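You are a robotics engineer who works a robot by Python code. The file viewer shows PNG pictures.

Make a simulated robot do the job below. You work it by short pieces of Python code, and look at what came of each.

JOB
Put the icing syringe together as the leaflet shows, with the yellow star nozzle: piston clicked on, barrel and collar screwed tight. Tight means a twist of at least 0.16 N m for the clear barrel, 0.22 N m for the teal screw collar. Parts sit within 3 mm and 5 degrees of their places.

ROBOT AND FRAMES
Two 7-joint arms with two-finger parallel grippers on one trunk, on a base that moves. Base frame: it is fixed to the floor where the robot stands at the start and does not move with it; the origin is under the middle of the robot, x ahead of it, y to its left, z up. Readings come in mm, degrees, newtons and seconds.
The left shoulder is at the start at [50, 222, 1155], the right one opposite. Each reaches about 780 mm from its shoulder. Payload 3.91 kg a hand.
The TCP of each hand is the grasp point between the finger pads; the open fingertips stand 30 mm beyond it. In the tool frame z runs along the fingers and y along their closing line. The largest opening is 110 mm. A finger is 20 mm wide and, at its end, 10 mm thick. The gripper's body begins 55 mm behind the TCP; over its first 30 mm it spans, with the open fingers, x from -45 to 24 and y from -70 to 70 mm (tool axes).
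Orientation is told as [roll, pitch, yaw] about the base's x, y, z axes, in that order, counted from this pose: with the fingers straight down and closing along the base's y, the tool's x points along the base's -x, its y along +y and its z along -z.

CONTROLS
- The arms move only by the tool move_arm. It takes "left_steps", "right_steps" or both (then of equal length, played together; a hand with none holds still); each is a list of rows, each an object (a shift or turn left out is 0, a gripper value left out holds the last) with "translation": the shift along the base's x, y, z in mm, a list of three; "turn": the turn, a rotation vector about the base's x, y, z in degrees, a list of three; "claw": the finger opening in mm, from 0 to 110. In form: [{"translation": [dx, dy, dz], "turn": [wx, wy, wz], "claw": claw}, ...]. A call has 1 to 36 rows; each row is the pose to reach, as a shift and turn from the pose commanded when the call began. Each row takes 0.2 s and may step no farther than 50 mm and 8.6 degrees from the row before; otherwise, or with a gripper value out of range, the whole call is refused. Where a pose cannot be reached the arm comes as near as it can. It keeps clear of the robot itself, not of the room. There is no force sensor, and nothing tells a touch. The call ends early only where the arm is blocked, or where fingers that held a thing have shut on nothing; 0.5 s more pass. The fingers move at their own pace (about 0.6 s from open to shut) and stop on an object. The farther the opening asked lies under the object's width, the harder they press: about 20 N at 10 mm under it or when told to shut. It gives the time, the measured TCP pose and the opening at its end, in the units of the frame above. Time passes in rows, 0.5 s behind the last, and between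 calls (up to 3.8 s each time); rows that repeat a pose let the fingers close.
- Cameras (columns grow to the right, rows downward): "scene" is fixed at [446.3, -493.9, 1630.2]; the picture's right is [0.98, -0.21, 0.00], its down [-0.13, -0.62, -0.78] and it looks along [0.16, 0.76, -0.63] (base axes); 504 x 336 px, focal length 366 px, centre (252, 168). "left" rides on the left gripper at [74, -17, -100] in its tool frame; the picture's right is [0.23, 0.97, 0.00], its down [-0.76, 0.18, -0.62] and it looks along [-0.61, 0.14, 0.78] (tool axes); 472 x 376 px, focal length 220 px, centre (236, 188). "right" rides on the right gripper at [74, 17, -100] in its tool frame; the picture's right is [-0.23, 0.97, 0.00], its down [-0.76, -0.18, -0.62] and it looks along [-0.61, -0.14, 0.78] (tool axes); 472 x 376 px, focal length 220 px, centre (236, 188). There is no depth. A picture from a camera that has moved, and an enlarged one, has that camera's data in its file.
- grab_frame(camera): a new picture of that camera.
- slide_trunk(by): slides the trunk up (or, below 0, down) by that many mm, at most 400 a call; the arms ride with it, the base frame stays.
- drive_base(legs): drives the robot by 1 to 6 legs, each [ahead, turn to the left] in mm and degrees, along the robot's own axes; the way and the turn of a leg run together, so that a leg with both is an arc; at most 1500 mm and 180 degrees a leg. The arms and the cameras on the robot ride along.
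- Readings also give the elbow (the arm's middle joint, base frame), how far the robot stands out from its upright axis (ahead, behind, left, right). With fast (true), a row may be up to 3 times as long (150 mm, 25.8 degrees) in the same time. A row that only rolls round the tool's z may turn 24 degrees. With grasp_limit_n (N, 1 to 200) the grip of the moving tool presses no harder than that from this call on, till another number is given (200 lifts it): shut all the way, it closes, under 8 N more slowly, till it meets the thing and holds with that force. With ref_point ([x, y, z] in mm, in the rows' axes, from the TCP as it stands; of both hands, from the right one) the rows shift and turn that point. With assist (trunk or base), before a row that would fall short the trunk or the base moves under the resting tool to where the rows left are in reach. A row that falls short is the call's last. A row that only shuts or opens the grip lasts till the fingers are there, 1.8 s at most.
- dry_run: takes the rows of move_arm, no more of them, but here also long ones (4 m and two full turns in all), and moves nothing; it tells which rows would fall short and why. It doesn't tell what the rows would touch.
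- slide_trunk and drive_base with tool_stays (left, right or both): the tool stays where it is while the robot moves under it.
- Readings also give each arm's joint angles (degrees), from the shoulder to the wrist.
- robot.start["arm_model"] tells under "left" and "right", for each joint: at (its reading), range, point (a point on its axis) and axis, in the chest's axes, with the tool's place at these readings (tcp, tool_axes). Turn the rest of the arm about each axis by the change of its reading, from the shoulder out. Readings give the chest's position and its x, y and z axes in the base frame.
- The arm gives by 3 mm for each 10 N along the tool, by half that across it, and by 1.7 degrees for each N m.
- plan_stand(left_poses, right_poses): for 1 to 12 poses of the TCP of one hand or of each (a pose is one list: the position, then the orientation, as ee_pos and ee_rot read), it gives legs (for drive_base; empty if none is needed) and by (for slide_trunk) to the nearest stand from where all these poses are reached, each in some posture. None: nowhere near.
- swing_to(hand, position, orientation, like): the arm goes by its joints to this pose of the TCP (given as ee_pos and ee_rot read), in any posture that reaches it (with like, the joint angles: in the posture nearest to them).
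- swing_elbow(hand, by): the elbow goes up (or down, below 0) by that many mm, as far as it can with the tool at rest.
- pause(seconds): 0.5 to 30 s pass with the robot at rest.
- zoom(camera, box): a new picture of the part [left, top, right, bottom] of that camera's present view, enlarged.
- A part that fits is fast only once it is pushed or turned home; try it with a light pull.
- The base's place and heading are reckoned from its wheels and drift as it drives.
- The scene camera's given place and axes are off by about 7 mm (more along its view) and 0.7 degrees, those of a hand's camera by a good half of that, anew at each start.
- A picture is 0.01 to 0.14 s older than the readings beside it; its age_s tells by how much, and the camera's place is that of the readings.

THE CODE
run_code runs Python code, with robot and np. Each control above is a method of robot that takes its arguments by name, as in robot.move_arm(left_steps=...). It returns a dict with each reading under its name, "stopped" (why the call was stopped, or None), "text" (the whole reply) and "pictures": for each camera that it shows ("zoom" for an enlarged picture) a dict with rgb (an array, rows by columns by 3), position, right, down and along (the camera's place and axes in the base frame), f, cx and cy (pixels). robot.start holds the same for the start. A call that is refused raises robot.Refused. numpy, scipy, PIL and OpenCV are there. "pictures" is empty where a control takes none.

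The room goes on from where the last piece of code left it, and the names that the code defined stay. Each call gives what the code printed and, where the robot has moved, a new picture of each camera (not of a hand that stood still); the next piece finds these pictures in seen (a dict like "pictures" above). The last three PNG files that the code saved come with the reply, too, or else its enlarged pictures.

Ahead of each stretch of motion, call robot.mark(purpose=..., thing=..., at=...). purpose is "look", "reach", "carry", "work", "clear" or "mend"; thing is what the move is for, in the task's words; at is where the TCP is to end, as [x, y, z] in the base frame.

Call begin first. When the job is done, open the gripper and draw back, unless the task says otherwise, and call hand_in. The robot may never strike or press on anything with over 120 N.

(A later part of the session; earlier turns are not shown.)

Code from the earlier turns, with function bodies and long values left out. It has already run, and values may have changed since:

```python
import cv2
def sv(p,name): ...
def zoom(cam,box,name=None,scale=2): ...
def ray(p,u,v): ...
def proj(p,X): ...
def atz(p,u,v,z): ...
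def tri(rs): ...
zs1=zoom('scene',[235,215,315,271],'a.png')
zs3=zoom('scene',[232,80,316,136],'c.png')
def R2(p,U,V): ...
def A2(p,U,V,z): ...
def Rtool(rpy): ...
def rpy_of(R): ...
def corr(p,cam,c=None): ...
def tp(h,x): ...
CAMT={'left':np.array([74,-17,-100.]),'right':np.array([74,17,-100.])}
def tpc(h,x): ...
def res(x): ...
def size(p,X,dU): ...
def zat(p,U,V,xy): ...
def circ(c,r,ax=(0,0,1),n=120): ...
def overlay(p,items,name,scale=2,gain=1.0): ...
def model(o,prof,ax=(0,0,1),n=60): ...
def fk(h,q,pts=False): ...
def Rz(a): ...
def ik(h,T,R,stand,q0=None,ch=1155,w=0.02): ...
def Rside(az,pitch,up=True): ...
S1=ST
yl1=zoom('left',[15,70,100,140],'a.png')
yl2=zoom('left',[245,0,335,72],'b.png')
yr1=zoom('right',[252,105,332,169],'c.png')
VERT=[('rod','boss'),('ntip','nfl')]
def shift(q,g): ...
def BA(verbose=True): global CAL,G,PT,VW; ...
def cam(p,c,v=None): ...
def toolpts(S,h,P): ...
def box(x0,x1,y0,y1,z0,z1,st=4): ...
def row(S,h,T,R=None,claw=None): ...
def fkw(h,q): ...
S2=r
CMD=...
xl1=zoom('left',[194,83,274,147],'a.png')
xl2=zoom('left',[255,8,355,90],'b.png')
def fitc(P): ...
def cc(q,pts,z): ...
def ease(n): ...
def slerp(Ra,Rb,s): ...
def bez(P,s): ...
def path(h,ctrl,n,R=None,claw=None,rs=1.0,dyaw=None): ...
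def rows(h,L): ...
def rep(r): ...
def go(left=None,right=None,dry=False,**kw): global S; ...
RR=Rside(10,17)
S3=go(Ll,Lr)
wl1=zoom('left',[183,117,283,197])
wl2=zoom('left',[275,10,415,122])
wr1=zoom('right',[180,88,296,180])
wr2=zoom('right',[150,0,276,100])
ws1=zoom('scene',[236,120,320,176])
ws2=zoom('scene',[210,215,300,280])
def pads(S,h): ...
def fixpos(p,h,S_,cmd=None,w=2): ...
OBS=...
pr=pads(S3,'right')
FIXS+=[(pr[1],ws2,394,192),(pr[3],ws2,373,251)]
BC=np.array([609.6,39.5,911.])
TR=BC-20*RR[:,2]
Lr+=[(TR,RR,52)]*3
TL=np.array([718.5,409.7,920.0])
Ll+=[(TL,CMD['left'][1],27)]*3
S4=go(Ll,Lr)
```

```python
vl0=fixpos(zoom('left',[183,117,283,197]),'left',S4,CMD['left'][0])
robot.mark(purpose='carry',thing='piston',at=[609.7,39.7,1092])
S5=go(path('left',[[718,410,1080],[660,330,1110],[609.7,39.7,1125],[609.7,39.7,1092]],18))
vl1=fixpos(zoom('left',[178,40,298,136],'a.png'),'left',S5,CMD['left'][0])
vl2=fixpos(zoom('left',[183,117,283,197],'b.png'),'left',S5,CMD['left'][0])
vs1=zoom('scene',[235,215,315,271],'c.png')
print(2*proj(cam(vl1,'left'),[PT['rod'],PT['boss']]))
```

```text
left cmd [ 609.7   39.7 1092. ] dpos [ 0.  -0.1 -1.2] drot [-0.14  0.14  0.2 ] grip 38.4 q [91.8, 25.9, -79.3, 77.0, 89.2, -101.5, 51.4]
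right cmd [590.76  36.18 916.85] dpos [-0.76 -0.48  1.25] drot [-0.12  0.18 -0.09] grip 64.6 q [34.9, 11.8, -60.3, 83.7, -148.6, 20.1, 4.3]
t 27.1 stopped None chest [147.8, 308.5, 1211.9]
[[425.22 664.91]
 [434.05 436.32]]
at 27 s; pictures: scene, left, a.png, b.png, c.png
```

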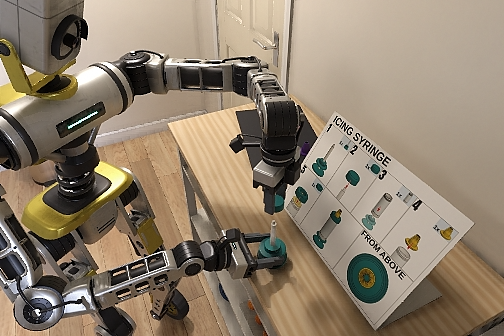

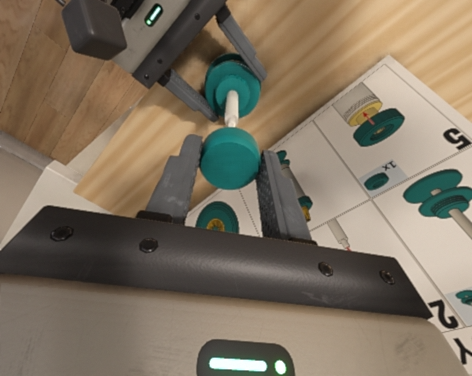

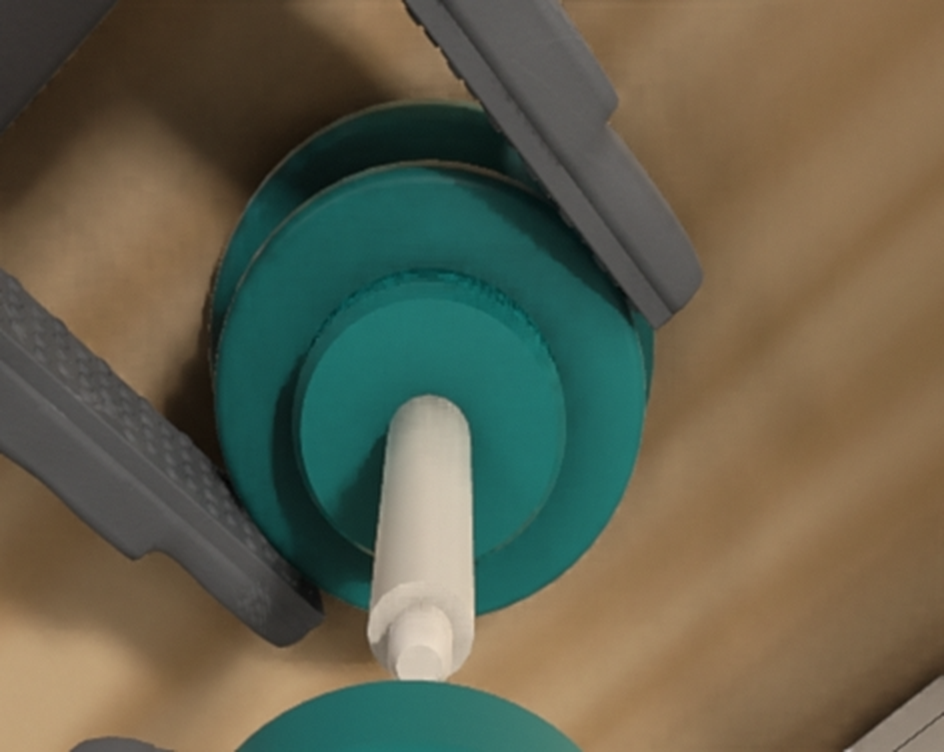

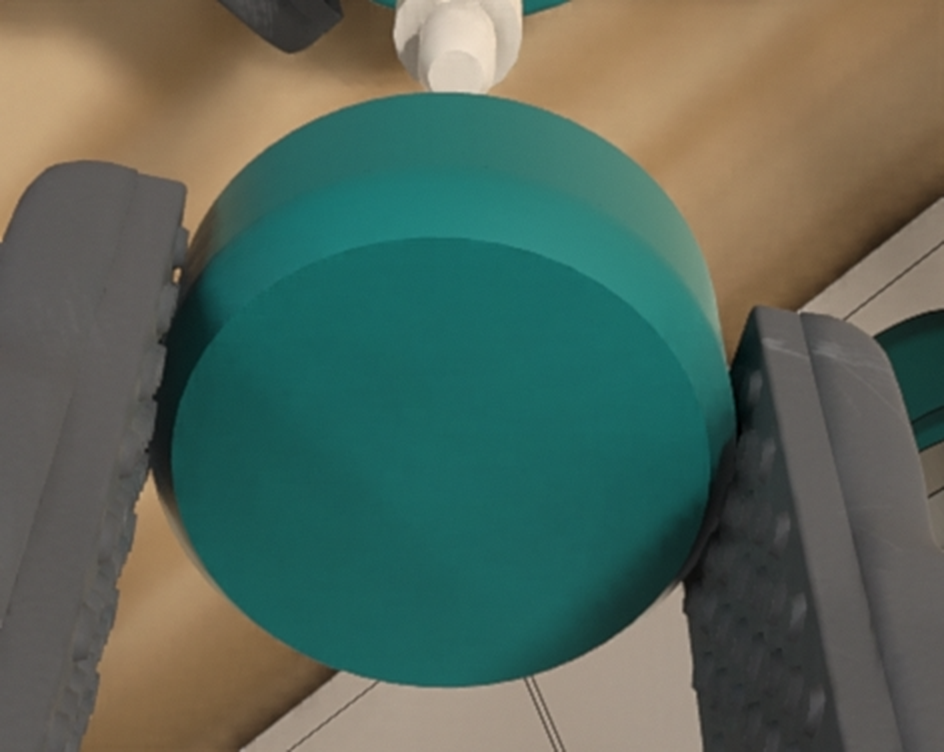

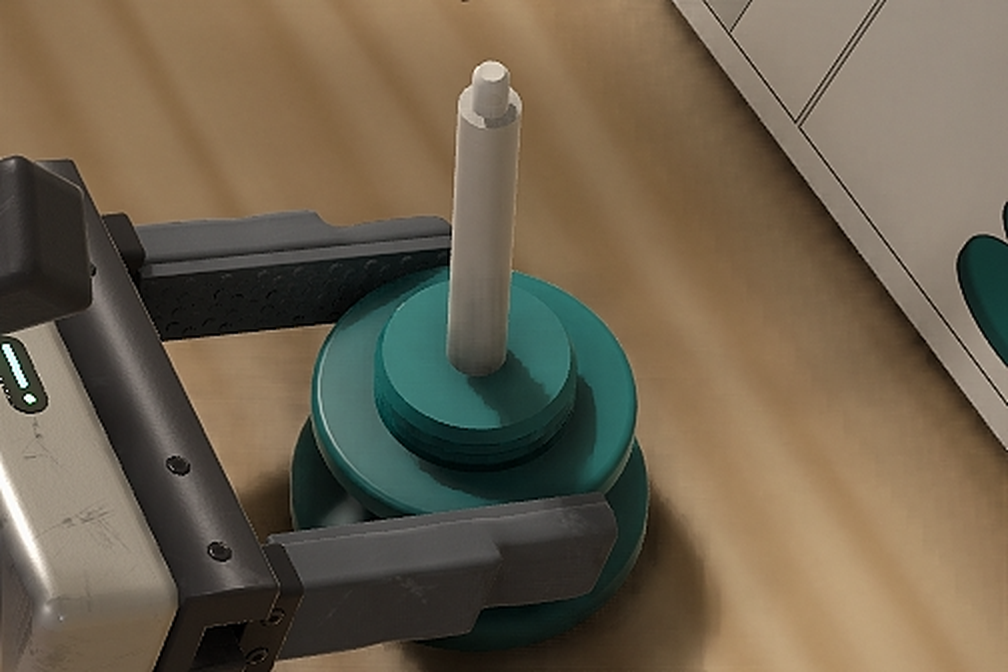

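```python
q=cam(vl2,'left');T=vl2['T'];print('T',T, vl2['position']-vl2['raw'])
pp=[(440,237),(172,458),(709,470),(440,687)]
for dz in(15,16,17,18):
    c,r_,e=fitc([A2(q,U,V,T[2]-dz) for U,V in pp]);print(dz,c-T,vl2['R'].T@(c-T),r_,e)
q=cam(vl1,'left')
print('peg',A2(q,419,666,1010.3),'scene',A2(cam(vs1,'scene'),491,71,1010.3),A2(cam(zs1,'scene'),489,66,1010.3))
cc(q,[(432,298),(301,425),(565,435),(375,553)],926.8)
print(tri([R2(q,419,666),R2(cam(vs1,'scene'),491,71)]))
vs2=zoom('scene',[235,185,315,241],'a.png')
vr1=fixpos(zoom('right',[170,110,300,214],'b.png'),'right',S5,CMD['right'][0])
```

```text
T [ 610.06   39.4  1091.41] [-1.08  0.8   0.57]
15 [ -0.5    0.02 -15.  ] [ 0.38 -0.28 15.  ] 17.46245423389592 0.022175959847579918
16 [  0.05  -0.34 -16.  ] [-0.28 -0.16 16.  ] 17.617115274332487 0.022372367336252807
17 [  0.61  -0.71 -17.  ] [-0.93 -0.03 17.  ] 17.771776314766928 0.02256877483362274
18 [  1.16  -1.08 -18.  ] [-1.58  0.09 18.  ] 17.926437355212073 0.022765182333259304
peg [ 609.45   39.14 1010.3 ] scene [ 609.72   38.97 1010.3 ] [ 609.66   40.27 1010.3 ]
circle [609.96  39.45 926.8 ] 19.12 0.24
(array([ 609.64,   39.1 , 1010.11]), [0.11867766006831884, 0.11867766006817967])
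at 27 s; pictures: a.png, b.png
```

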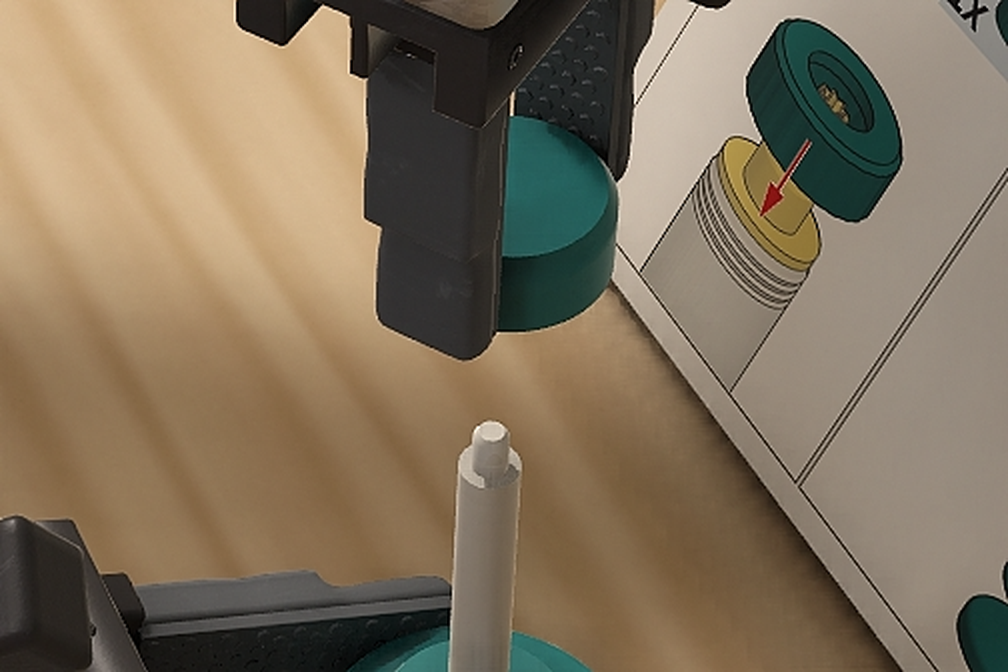

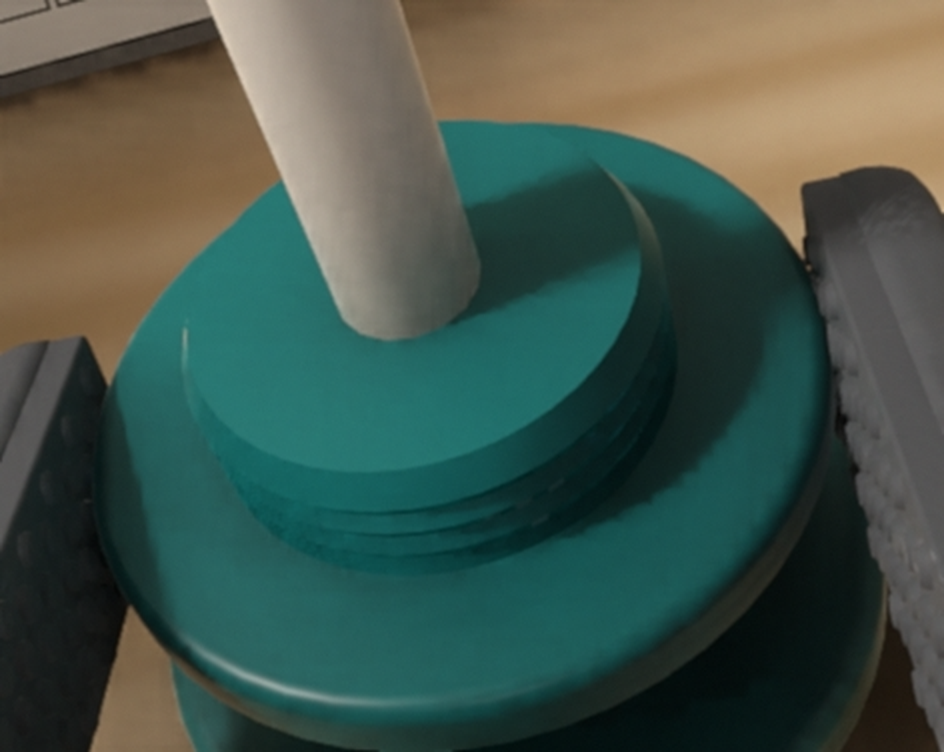

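```python
u=cc(cam(vs2,'scene'),[(515,116),(608,185),(515,257),(570,243)],1075.4)
ul=cc(cam(vl2,'left'),pp,1075.4)
X,e=tri([R2(cam(vs2,'scene'),*u),R2(cam(vl2,'left'),*ul)]);print(X,e)
d=np.array([609.6,39.1])-X[:2];print(d)
if np.linalg.norm(d)<1.3:
    XY=CMD['left'][0][:2]+.5*(d+[-.6,.05])
    robot.mark(purpose='carry',thing='piston',at=[float(XY[0]),float(XY[1]),1037])
    S6=go(path('left',[[*XY,1070],[*XY,1047]],5)+[(np.array([*XY,z]),CMD['left'][1],None) for z in(1044,1041.5,1039,1037)])
    ul1=zoom('left',[183,117,283,197],'a.png');us1=zoom('scene',[235,195,315,251],'b.png')
```

```text
circle [ 610.51   39.07 1075.4 ] 17.81 0.1
circle [ 610.12   39.05 1075.4 ] 17.62 0.02
[ 610.35   39.03 1075.33] [0.17418415514911925, 0.17418415514915184]
[-0.75  0.07]
left cmd [ 609.02   39.76 1037.  ] dpos [-0.52  0.54 -0.9 ] drot [-0.14  0.14  0.2 ] grip 38.4 q [86.1, 26.9, -80.9, 79.0, 85.3, -96.3, 51.8]
right cmd [590.76  36.18 916.85] dpos [-0.76 -0.48  1.25] drot [-0.12  0.18  0.01] grip 64.6 q [35.0, 11.8, -60.3, 83.8, -148.6, 20.1, 4.3]
t 29.2 stopped None chest [147.8, 308.5, 1211.9]
at 29 s; pictures: scene, left, a.png, b.png
```

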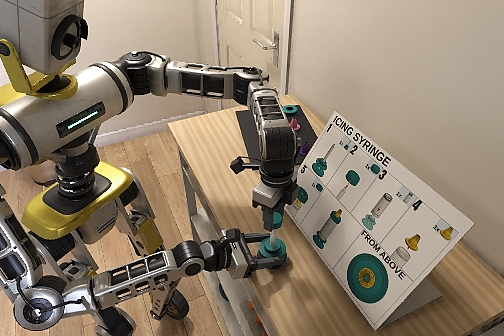

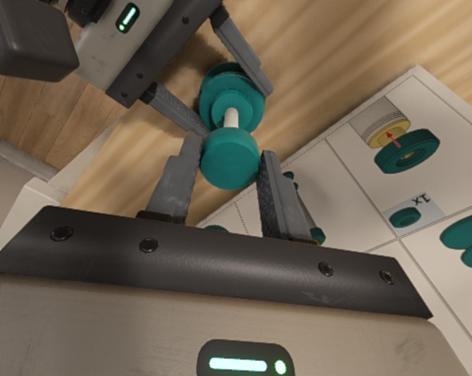

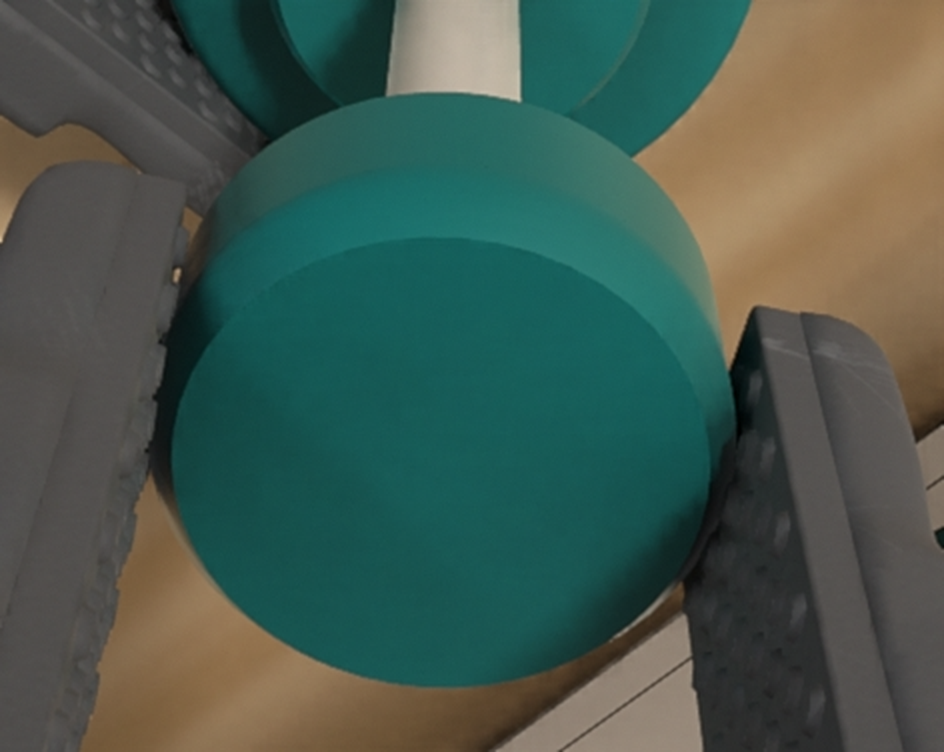

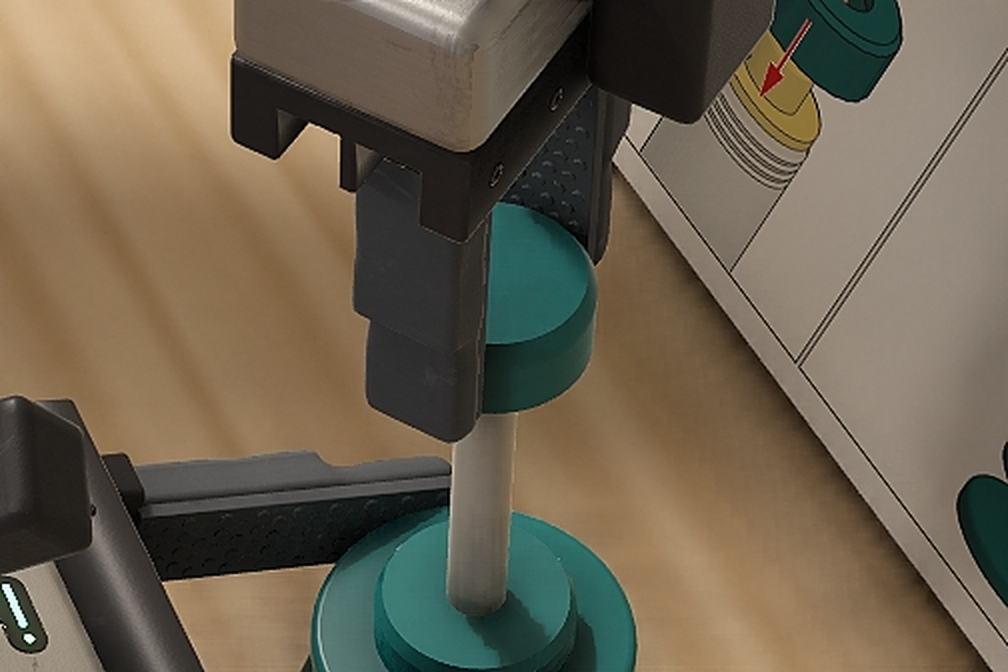

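```python
robot.mark(purpose='work',thing='piston: press until it clicks on',at=[float(XY[0]),float(XY[1]),1027])
def zrows(zs,claw=None,h='left'): return [(np.array([*CMD[h][0][:2],z]),CMD[h][1],claw) for z in zs]
S7=go(zrows([1035,1033,1031,1029,1027]))
ul2=fixpos(zoom('left',[183,117,283,197],'a.png'),'left',S7);us2=zoom('scene',[235,195,315,251],'b.png');print(ul2['T'])
```

```text
left cmd [ 609.02   39.76 1027.  ] dpos [ 0.18 -0.16  6.8 ] drot [-0.35 -0.08  0.1 ] grip 38.4 q [85.7, 26.8, -80.9, 78.8, 84.8, -96.0, 51.7]
right cmd [590.76  36.18 916.85] dpos [-0.76 -0.38  1.25] drot [-0.12  0.18  0.01] grip 64.6 q [35.0, 11.8, -60.4, 83.5, -148.5, 20.0, 4.3]
t 30.4 stopped None chest [147.5, 309.0, 1212.0]
[ 609.37   39.16 1033.62]
at 30 s; pictures: scene, a.png, b.png
```

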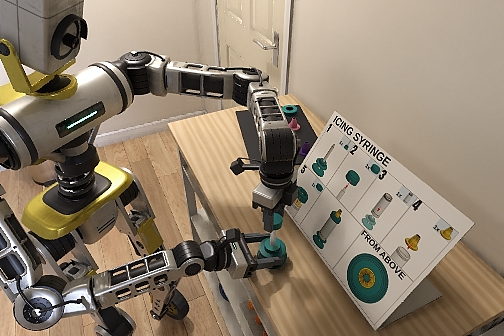

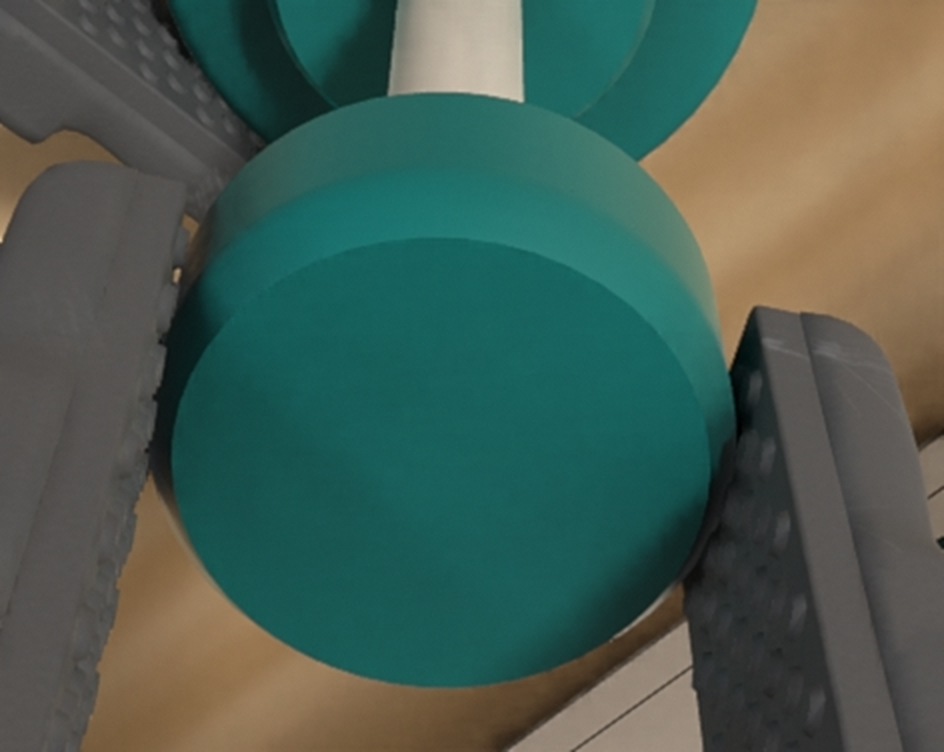

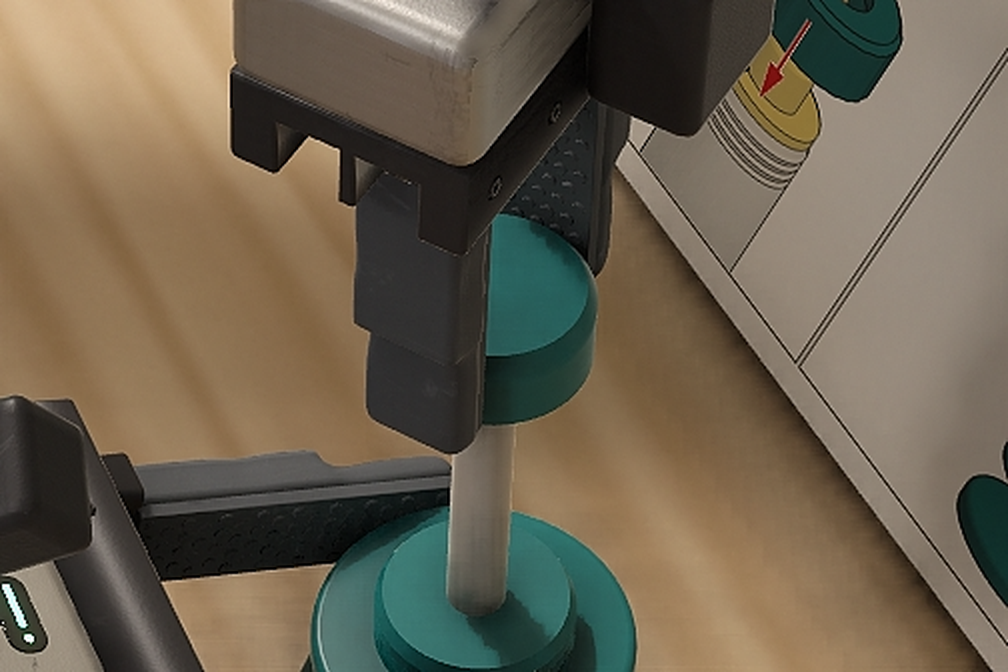

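```python
robot.mark(purpose='work',thing='piston: light pull to check the click',at=[float(XY[0]),float(XY[1]),1036.7])
S8=go(zrows([1031,1034,1036.7]))
ul3=fixpos(zoom('left',[183,117,283,197]),'left',S8);us3=zoom('scene',[235,195,315,251],'b.png');print(ul3['T'])
def flow(a,b,box):
    x0,y0,x1,y1=[v//2 for v in box];A=cv2.cvtColor(a['rgb'],cv2.COLOR_RGB2GRAY).astype(np.float32);B=cv2.cvtColor(b['rgb'],cv2.COLOR_RGB2GRAY).astype(np.float32)
    t=A[y0:y1,x0:x1];m=cv2.matchTemplate(B,t,cv2.TM_CCOEFF_NORMED);_,_,_,l=cv2.minMaxLoc(m)
    W=np.array([[1,0,l[0]],[0,1,l[1]]],np.float32)
    try: _,W=cv2.findTransformECC(t,B,W,cv2.MOTION_TRANSLATION,(3,100,1e-6),None,3)
    except cv2.error: pass
    return 2*(W[:,2]-[x0,y0])
for a,b in((us1,us2),(us2,us3)):
    print('piston',flow(a,b,[500,300,610,430]),'hand',flow(a,b,[225,40,500,200]),'base',flow(a,b,[520,505,645,660]))
print('slip',flow(ul2,ul3,[300,220,600,700]))
```

```text
left cmd [ 609.02   39.76 1036.7 ] dpos [ 0.38 -0.36 -1.4 ] drot [-0.28 -0.01  0.2 ] grip 38.4 q [85.9, 26.8, -80.8, 79.0, 84.9, -96.4, 51.8]
right cmd [590.76  36.18 916.85] dpos [0.24 0.52 2.25] drot [-0.08  0.09 -0.09] grip 64.6 q [35.0, 11.8, -60.2, 83.9, -148.6, 20.3, 4.3]
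t 31.4 stopped None chest [147.2, 307.5, 1210.8]
[ 609.64   39.03 1035.  ]
piston [ 0.72 11.25] hand [-0.57 13.55] base [-0.22 -0.13]
piston [ 1.22 -6.12] hand [ 2.19 -6.46] base [ 1.38 -6.11]
slip [-6.58 -1.98]
at 31 s; pictures: scene, b.png
```

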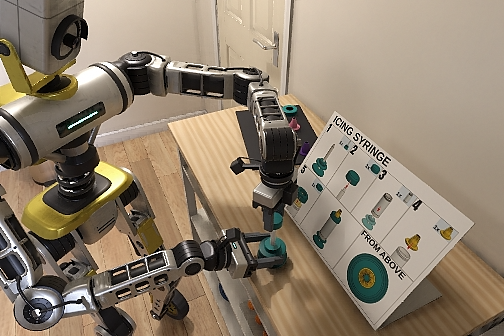

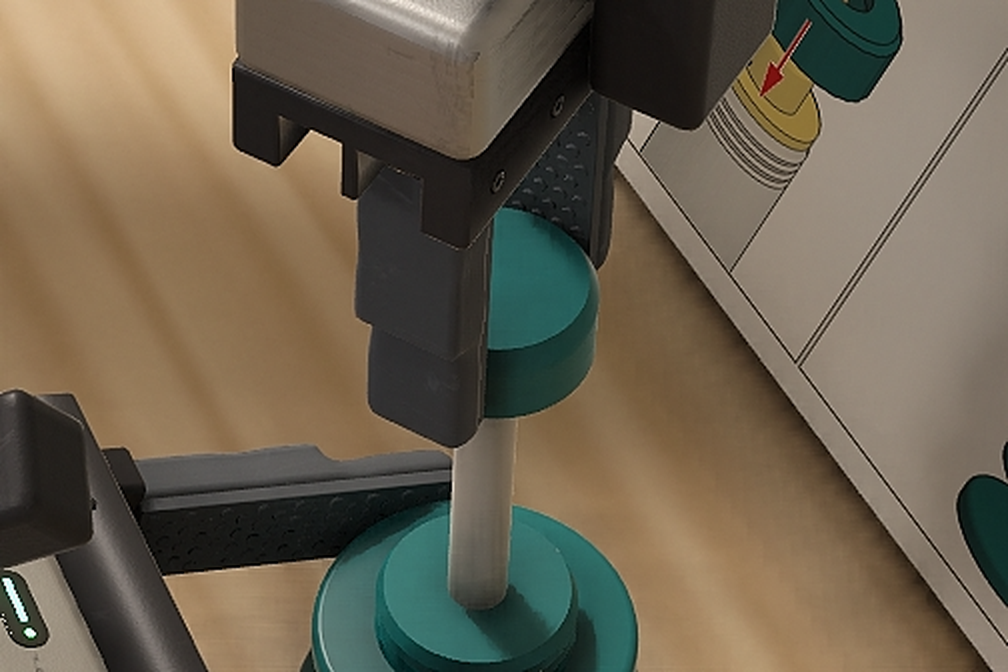

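```python
c3=cam(zs3,'scene');ZM=886.5
B=A2(c3,467,464,ZM);print('barrel',B,'ring top',zat(c3,468,428,B),'top',zat(c3,479,121,B))
C=A2(c3,692,344,ZM+17);print('collar',C)
robot.mark(purpose='clear',thing='piston',at=[609,39.8,1034])
go(zrows([1034],None)+zrows([1034],68))
robot.mark(purpose='reach',thing='clear barrel',at=[float(B[0]),float(B[1]),1065])
L=path('left',[[609,40,1170],[620,150,1110],[700,560,1120],[B[0],B[1],1120],[B[0],B[1],1065]],22,dyaw=109,claw=68)
print([l[0] for l in L[:5]])
go(L,dry=True)
S9=go(L)
tl1=fixpos(zoom('left',[165,50,305,162],'a.png'),'left',S9,CMD['left'][0]);ts1=zoom('scene',[235,215,315,271],'b.png');ts2=zoom('scene',[232,70,316,126],'c.png')
```

```text
barrel [757.23 646.82 886.5 ] ring top [757.14 646.84 899.73] top [ 757.16  646.84 1006.33]
collar [838.03 675.29 903.5 ]
left cmd [ 609.02   39.76 1034.  ] dpos [0.98 0.54 1.5 ] drot [-0.14 -0.   -0.3 ] grip 68.5 q [85.8, 26.8, -80.8, 78.9, 84.8, -96.3, 51.3]
right cmd [590.76  36.18 916.85] dpos [-0.76 -0.98  0.35] drot [-0.15  0.18 -0.08] grip 64.6 q [34.9, 11.8, -60.3, 83.8, -148.7, 20.2, 4.3]
t 32.1 stopped None chest [147.1, 307.5, 1210.9]
[array([ 609.08,   40.31, 1047.75]), array([ 609.45,   43.53, 1066.28]), array([ 610.85,   53.99, 1087.  ]), array([ 614.06,   75.46, 1103.49]), array([ 618.82,  104.5 , 1113.15])]
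every row is in reach
left cmd [ 757.23  646.82 1065.  ] dpos [-1.23 -0.72 -1.3 ] drot [-0.1   0.27 -0.2 ] grip 68.5 q [84.4, 110.8, -79.0, 80.8, 91.2, -96.1, 79.2]
right cmd [590.76  36.18 916.85] dpos [-0.66 -0.78  0.45] drot [-0.09  0.19  0.11] grip 64.6 q [34.9, 11.8, -60.4, 83.6, -148.5, 19.9, 4.2]
t 37.0 stopped None chest [147.8, 307.3, 1212.0]
at 37 s; pictures: scene, left, a.png, b.png, c.png
```

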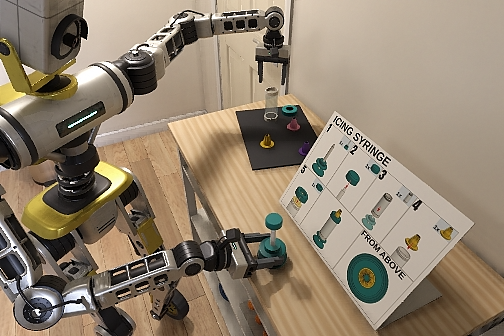

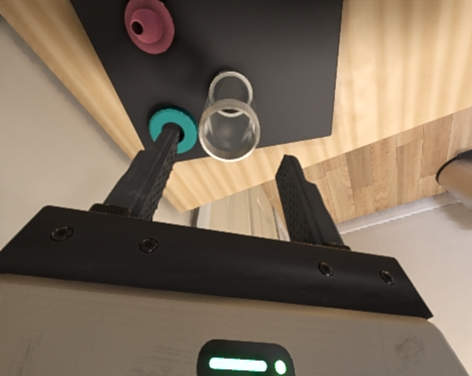

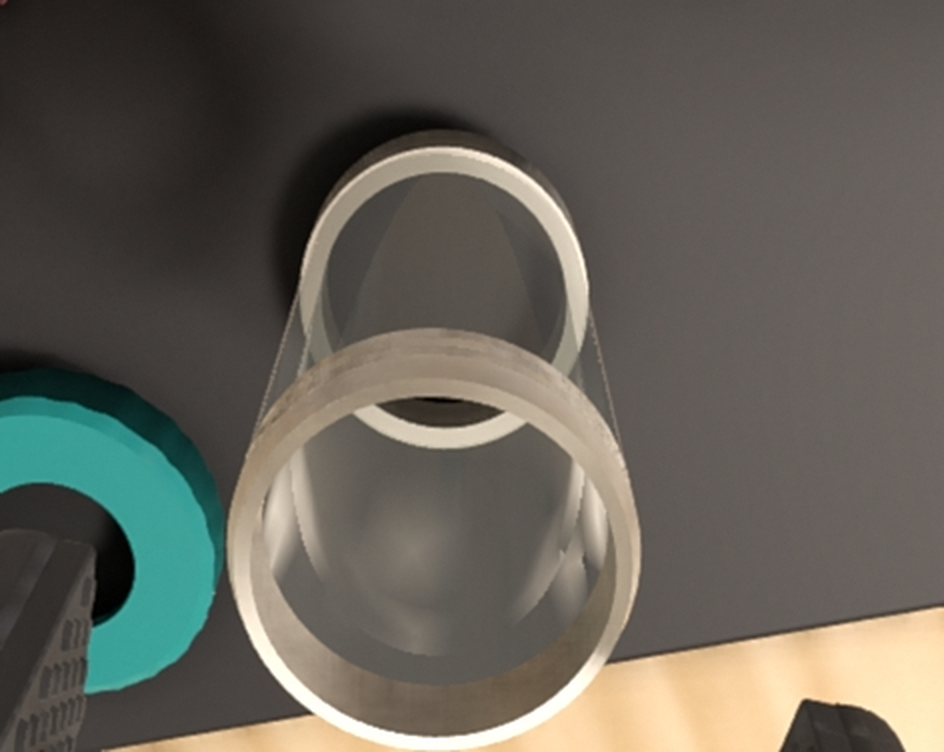

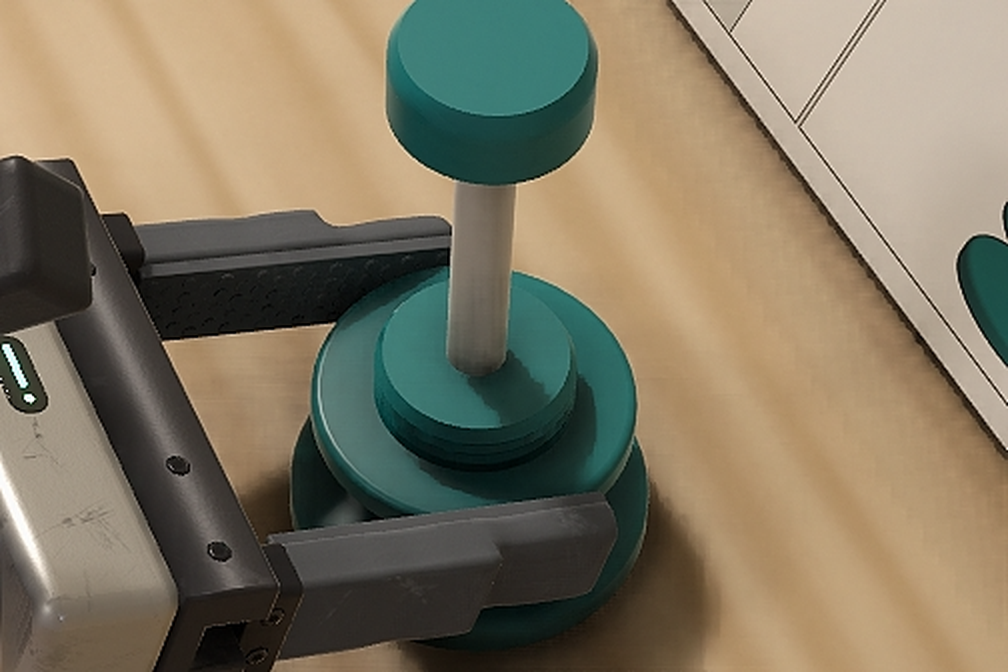

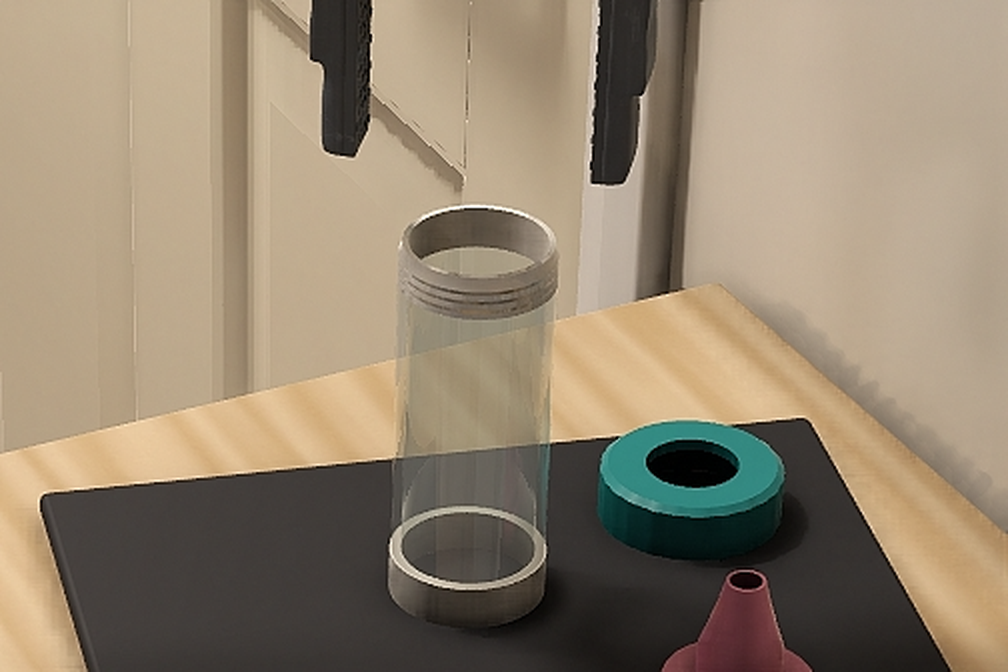

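```python
q=cam(tl1,'left');print(tl1['T'],tl1['position']-tl1['raw'])
OBS+=[('btop','left',tl1,*cc(q,[(435,393),(250,565),(616,565),(435,735)],1006),'9'),
 ('bring','left',tl1,*cc(q,[(443,172),(321,298),(567,298),(443,427)],899.5),'9'),
 ('btop','scene',zs3,*cc(c3,[(410,121),(548,121),(479,89),(479,154)],1006),'0'),
 ('bring','scene',zs3,*cc(c3,[(401,428),(535,428),(468,393),(468,464)],899.5),'0'),
 ('ctop','scene',zs3,*cc(c3,[(646,344),(739,344),(692,320),(692,367)],903.5),'0'),
 ('ctop','left',tl1,*cc(q,[(50,483),(0,492),(135,565),(95,625),(115,513)],903.5),'9')]
VERT+=[('btop','bring')]
BA()
ts3=zoom('scene',[235,205,315,261],'a.png')
```

```text
[ 757.11  646.62 1064.43] [-0.86 -0.11  0.42]
circle [ 758.14  645.27 1006.  ] 20.86 0.03
circle [758.46 645.64 899.5 ] 20.9 0.09
circle [ 757.3   647.38 1006.  ] 20.4 0.17
circle [757.23 647.15 899.5 ] 20.97 0.05
circle [838.28 675.66 903.5 ] 14.76 0.16
circle [839.07 673.61 903.5 ] 14.79 0.34
cost 31.82636810849181 G [ 1.01 -2.13  0.29] [0.85 1.28 0.11]
scene [-1.36 -0.8  -5.64 -0.82 -0.1   0.12] [1.95 1.6  1.9  0.09 0.11 0.11]
left [ 2.96 -0.72  2.12 -0.2   0.22 -0.1 ] [0.39 0.33 0.36 0.11 0.12 0.08]
right [ 2.16 -2.21  1.73 -0.17  0.11  0.05] [0.34 0.39 0.39 0.13 0.1  0.1 ]
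boss [609.56  39.82 926.78] [0.63 0.54 0.76]
bring [757.57 645.49 900.47] [0.69 1.21 1.61]
btop [ 757.55  645.46 1006.43] [0.68 1.22 1.29]
ctop [838.06 673.38 904.59] [1.08 1.48 1.79]
mat [630.63 370.5  884.46] [0.68 0.7  0.97]
nfl [703.6  482.56 894.49] [0.5  0.62 0.95]
ntip [703.5  482.63 929.14] [0.5  0.61 0.83]
pis [718.94 409.34 903.83] [0.47 0.48 0.74]
rod [ 609.58   39.86 1010.31] [0.63 0.54 0.68]
tab [373.77 702.54 881.48] [1.05 2.91 2.92]
[('pis', 'left', '0', array([0.7, 2.2]))]
at 37 s; pictures: a.png
```

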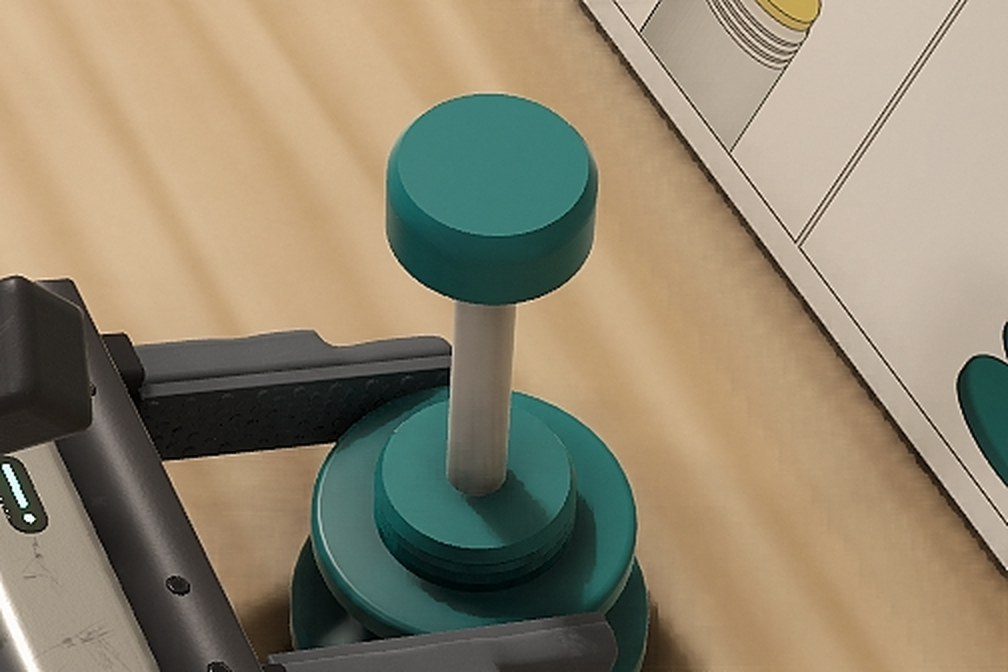

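```python
robot.mark(purpose='reach',thing='clear barrel',at=[758.2,645.4,998])
L=path('left',[[758.2,645.4,1030],[758.2,645.4,998]],6,claw=62);L+=[(L[-1][0],L[-1][1],0)]
S10=go(L,grasp_limit_n=10)
sl1=fixpos(zoom('left',[150,85,320,221],'a.png'),'left',S10,CMD['left'][0]);ss1=zoom('scene',[232,70,316,126],'b.png')
```

```text
left cmd [758.2 645.4 998. ] dpos [ 0.1  0.9 -1.3] drot [-0.13 -0.05 -0.2 ] grip 47.7 q [82.6, 110.6, -90.9, 81.4, 93.9, -82.5, 79.3]
right cmd [590.76  36.18 916.85] dpos [-0.66 -0.88  0.35] drot [-0.09  0.19  0.11] grip 64.6 q [34.9, 11.8, -60.3, 83.6, -148.6, 20.0, 4.3]
t 39.6 stopped None chest [147.9, 307.3, 1212.0]
at 40 s; pictures: scene, left, a.png, b.png
```

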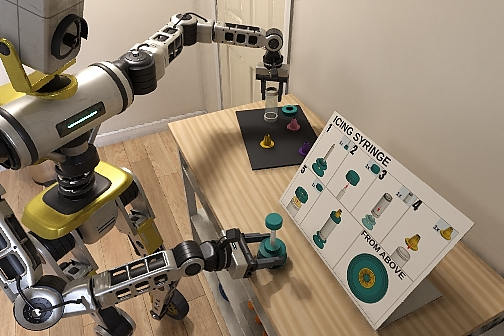

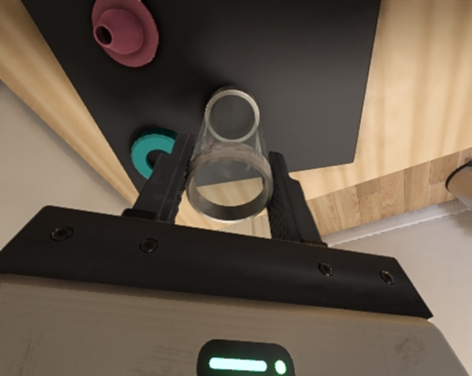

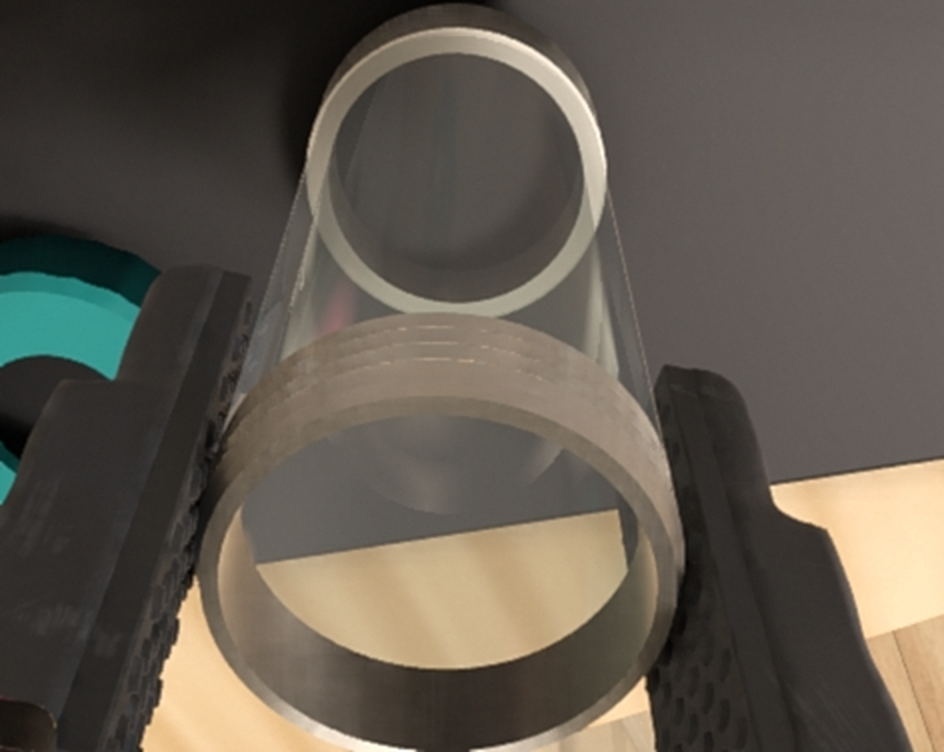

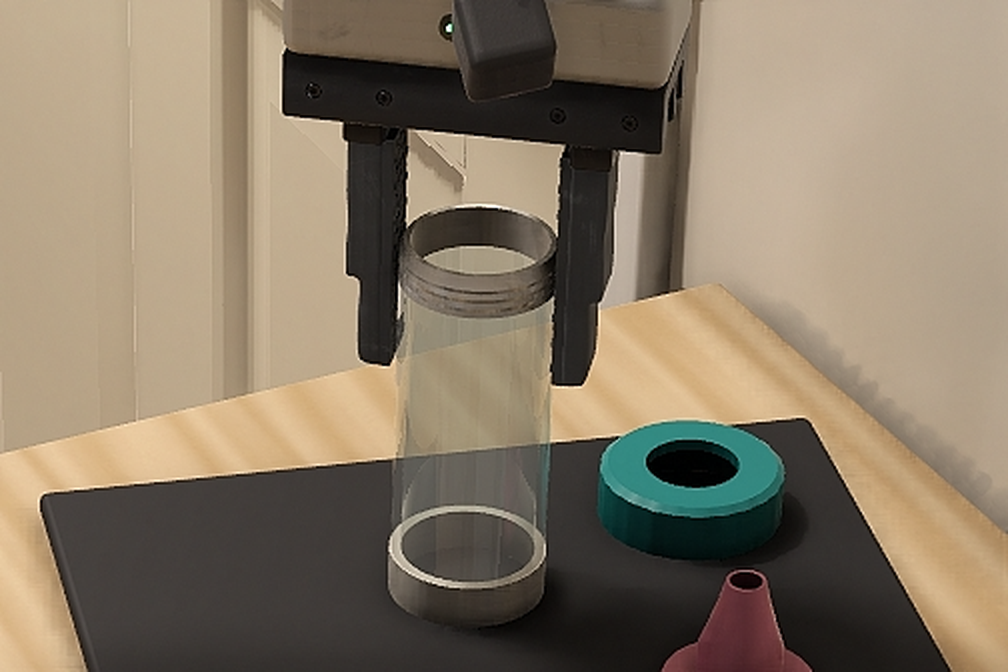

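```python
robot.mark(purpose='carry',thing='clear barrel',at=[609.3,39.6,1138])
L=path('left',[[758,645,1130],[690,560,1150],[620,250,1165],[609.3,39.6,1175],[609.3,39.6,1138]],22)
print(np.array([l[0] for l in L]).round()[[0,1,2,3,4,6,8,12,17,18,19,20,21]].T)
go(L,dry=True)
S11=go(L)
rl1=fixpos(zoom('left',[150,85,320,221],'a.png'),'left',S11,CMD['left'][0]);rl2=fixpos(zoom('left',[190,75,278,145],'c.png'),'left',S11,CMD['left'][0]);rs1=zoom('scene',[235,195,315,251],'b.png')
```

```text
[[ 758.  756.  752.  745.  734.  710.  687.  647.  617.  614.  611.  610.  609.]
 [ 645.  643.  636.  622.  599.  537.  462.  299.  118.   90.   66.   48.   40.]
 [1012. 1031. 1053. 1076. 1096. 1123. 1140. 1157. 1159. 1157. 1154. 1148. 1138.]]
every row is in reach
left cmd [ 609.3   39.6 1138. ] dpos [ 0.4 -0.3 -0.7] drot [ 0.09 -0.04 -0.1 ] grip 47.7 q [103.4, 25.1, -89.4, 73.9, 100.0, -99.4, 158.6]
right cmd [590.76  36.18 916.85] dpos [-0.66 -0.78  0.35] drot [-0.12  0.18  0.01] grip 64.6 q [35.0, 11.9, -60.5, 83.6, -148.7, 19.9, 4.5]
t 44.5 stopped None chest [147.9, 307.3, 1212.2]
at 44 s; pictures: scene, left, a.png, c.png, b.png
```

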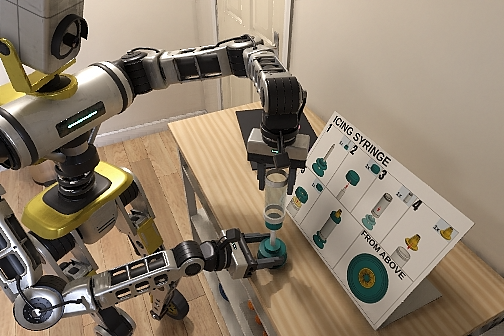

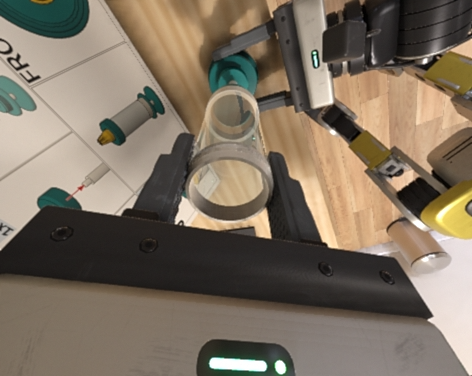

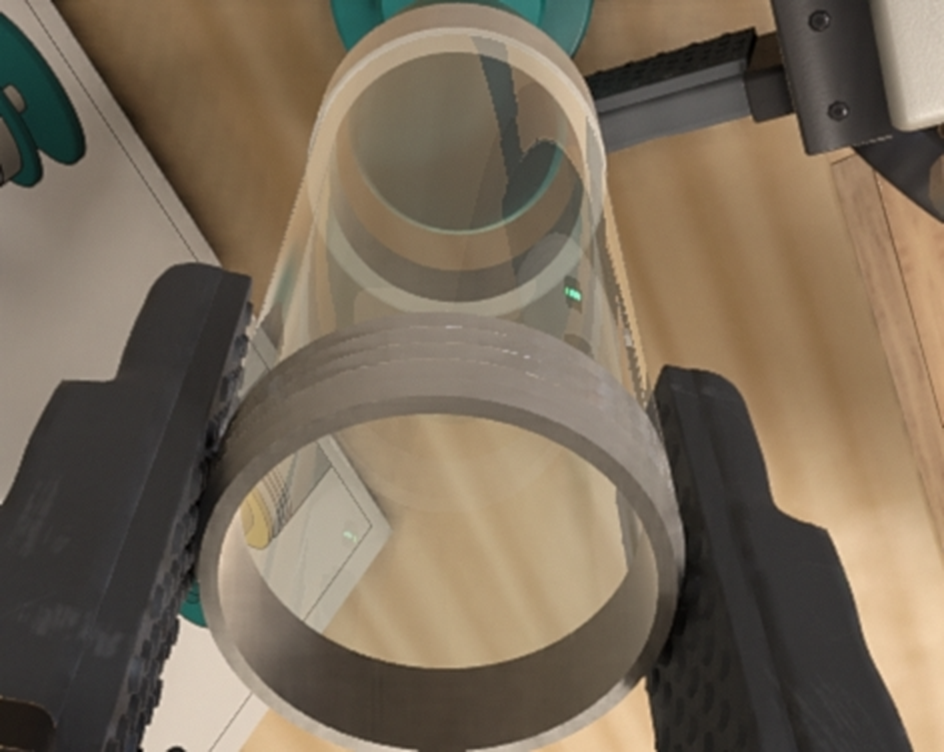

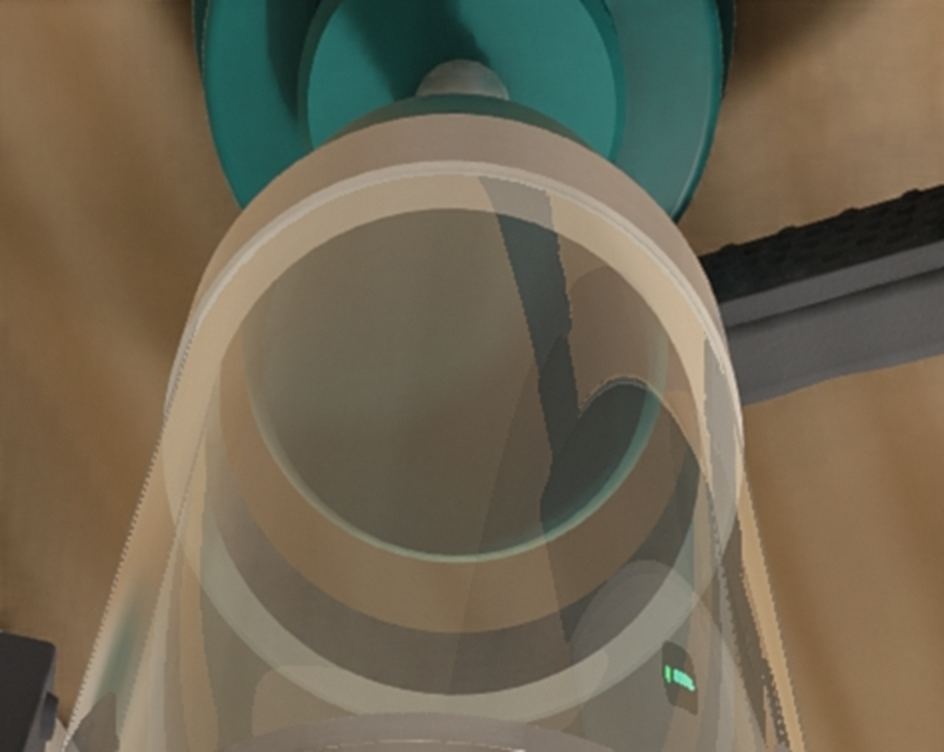

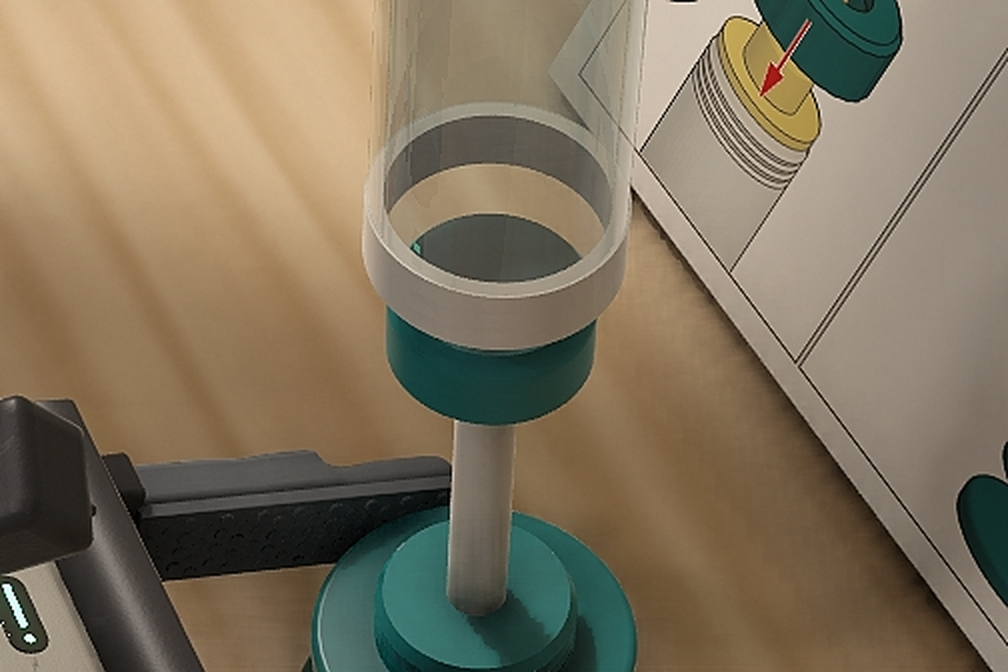

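```python
ql=cam(rl2,'left');qs=cam(rs1,'scene');print(rl2['T'])
a=cc(ql,[(455,208),(455,695),(207,455),(701,455)],1040.3)
b=cc(qs,[(498,115),(498,283),(384,198),(612,198)],1040.3)
print('ring top',tri([R2(ql,*a),R2(qs,*b)]))
a=cc(ql,[(458,553),(266,385),(648,385),(325,508)],1017.6)
cc(ql,[(458,562),(245,350),(668,350)],1015)
b=cc(cam(ts3,'scene'),[(493,93),(493,236),(398,163),(589,165)],1017.6)
print('piston top',tri([R2(ql,*a),R2(cam(ts3,'scene'),*b)]))
cc(cam(rl1,'left'),[(438,414),(219,575),(658,580),(438,744)],1146.3)
overlay(ql,model([609.7,39.1,1017.6],[(17.6,0),(19.6,-2.5),(19.6,-16.5),(19,-90.8)]),'a.png')
```

```text
[ 610.02   39.4  1137.33]
circle [ 609.44   39.85 1040.3 ] 20.91 0.07
circle [ 610.02   39.96 1040.3 ] 21.06 0.06
ring top (array([ 609.64,   39.57, 1040.83]), [0.2575223500870369, 0.25752235008709357])
circle [ 609.51   39.62 1017.6 ] 17.73 0.34
circle [ 609.42   39.54 1015.  ] 19.61 0.0
circle [ 609.86   39.37 1017.6 ] 17.91 0.02
piston top (array([ 609.72,   39.62, 1017.39]), [0.20561930623479835, 0.20561930623495256])
circle [ 609.85   38.79 1146.3 ] 20.6 0.27
at 44 s; pictures: a.png
```

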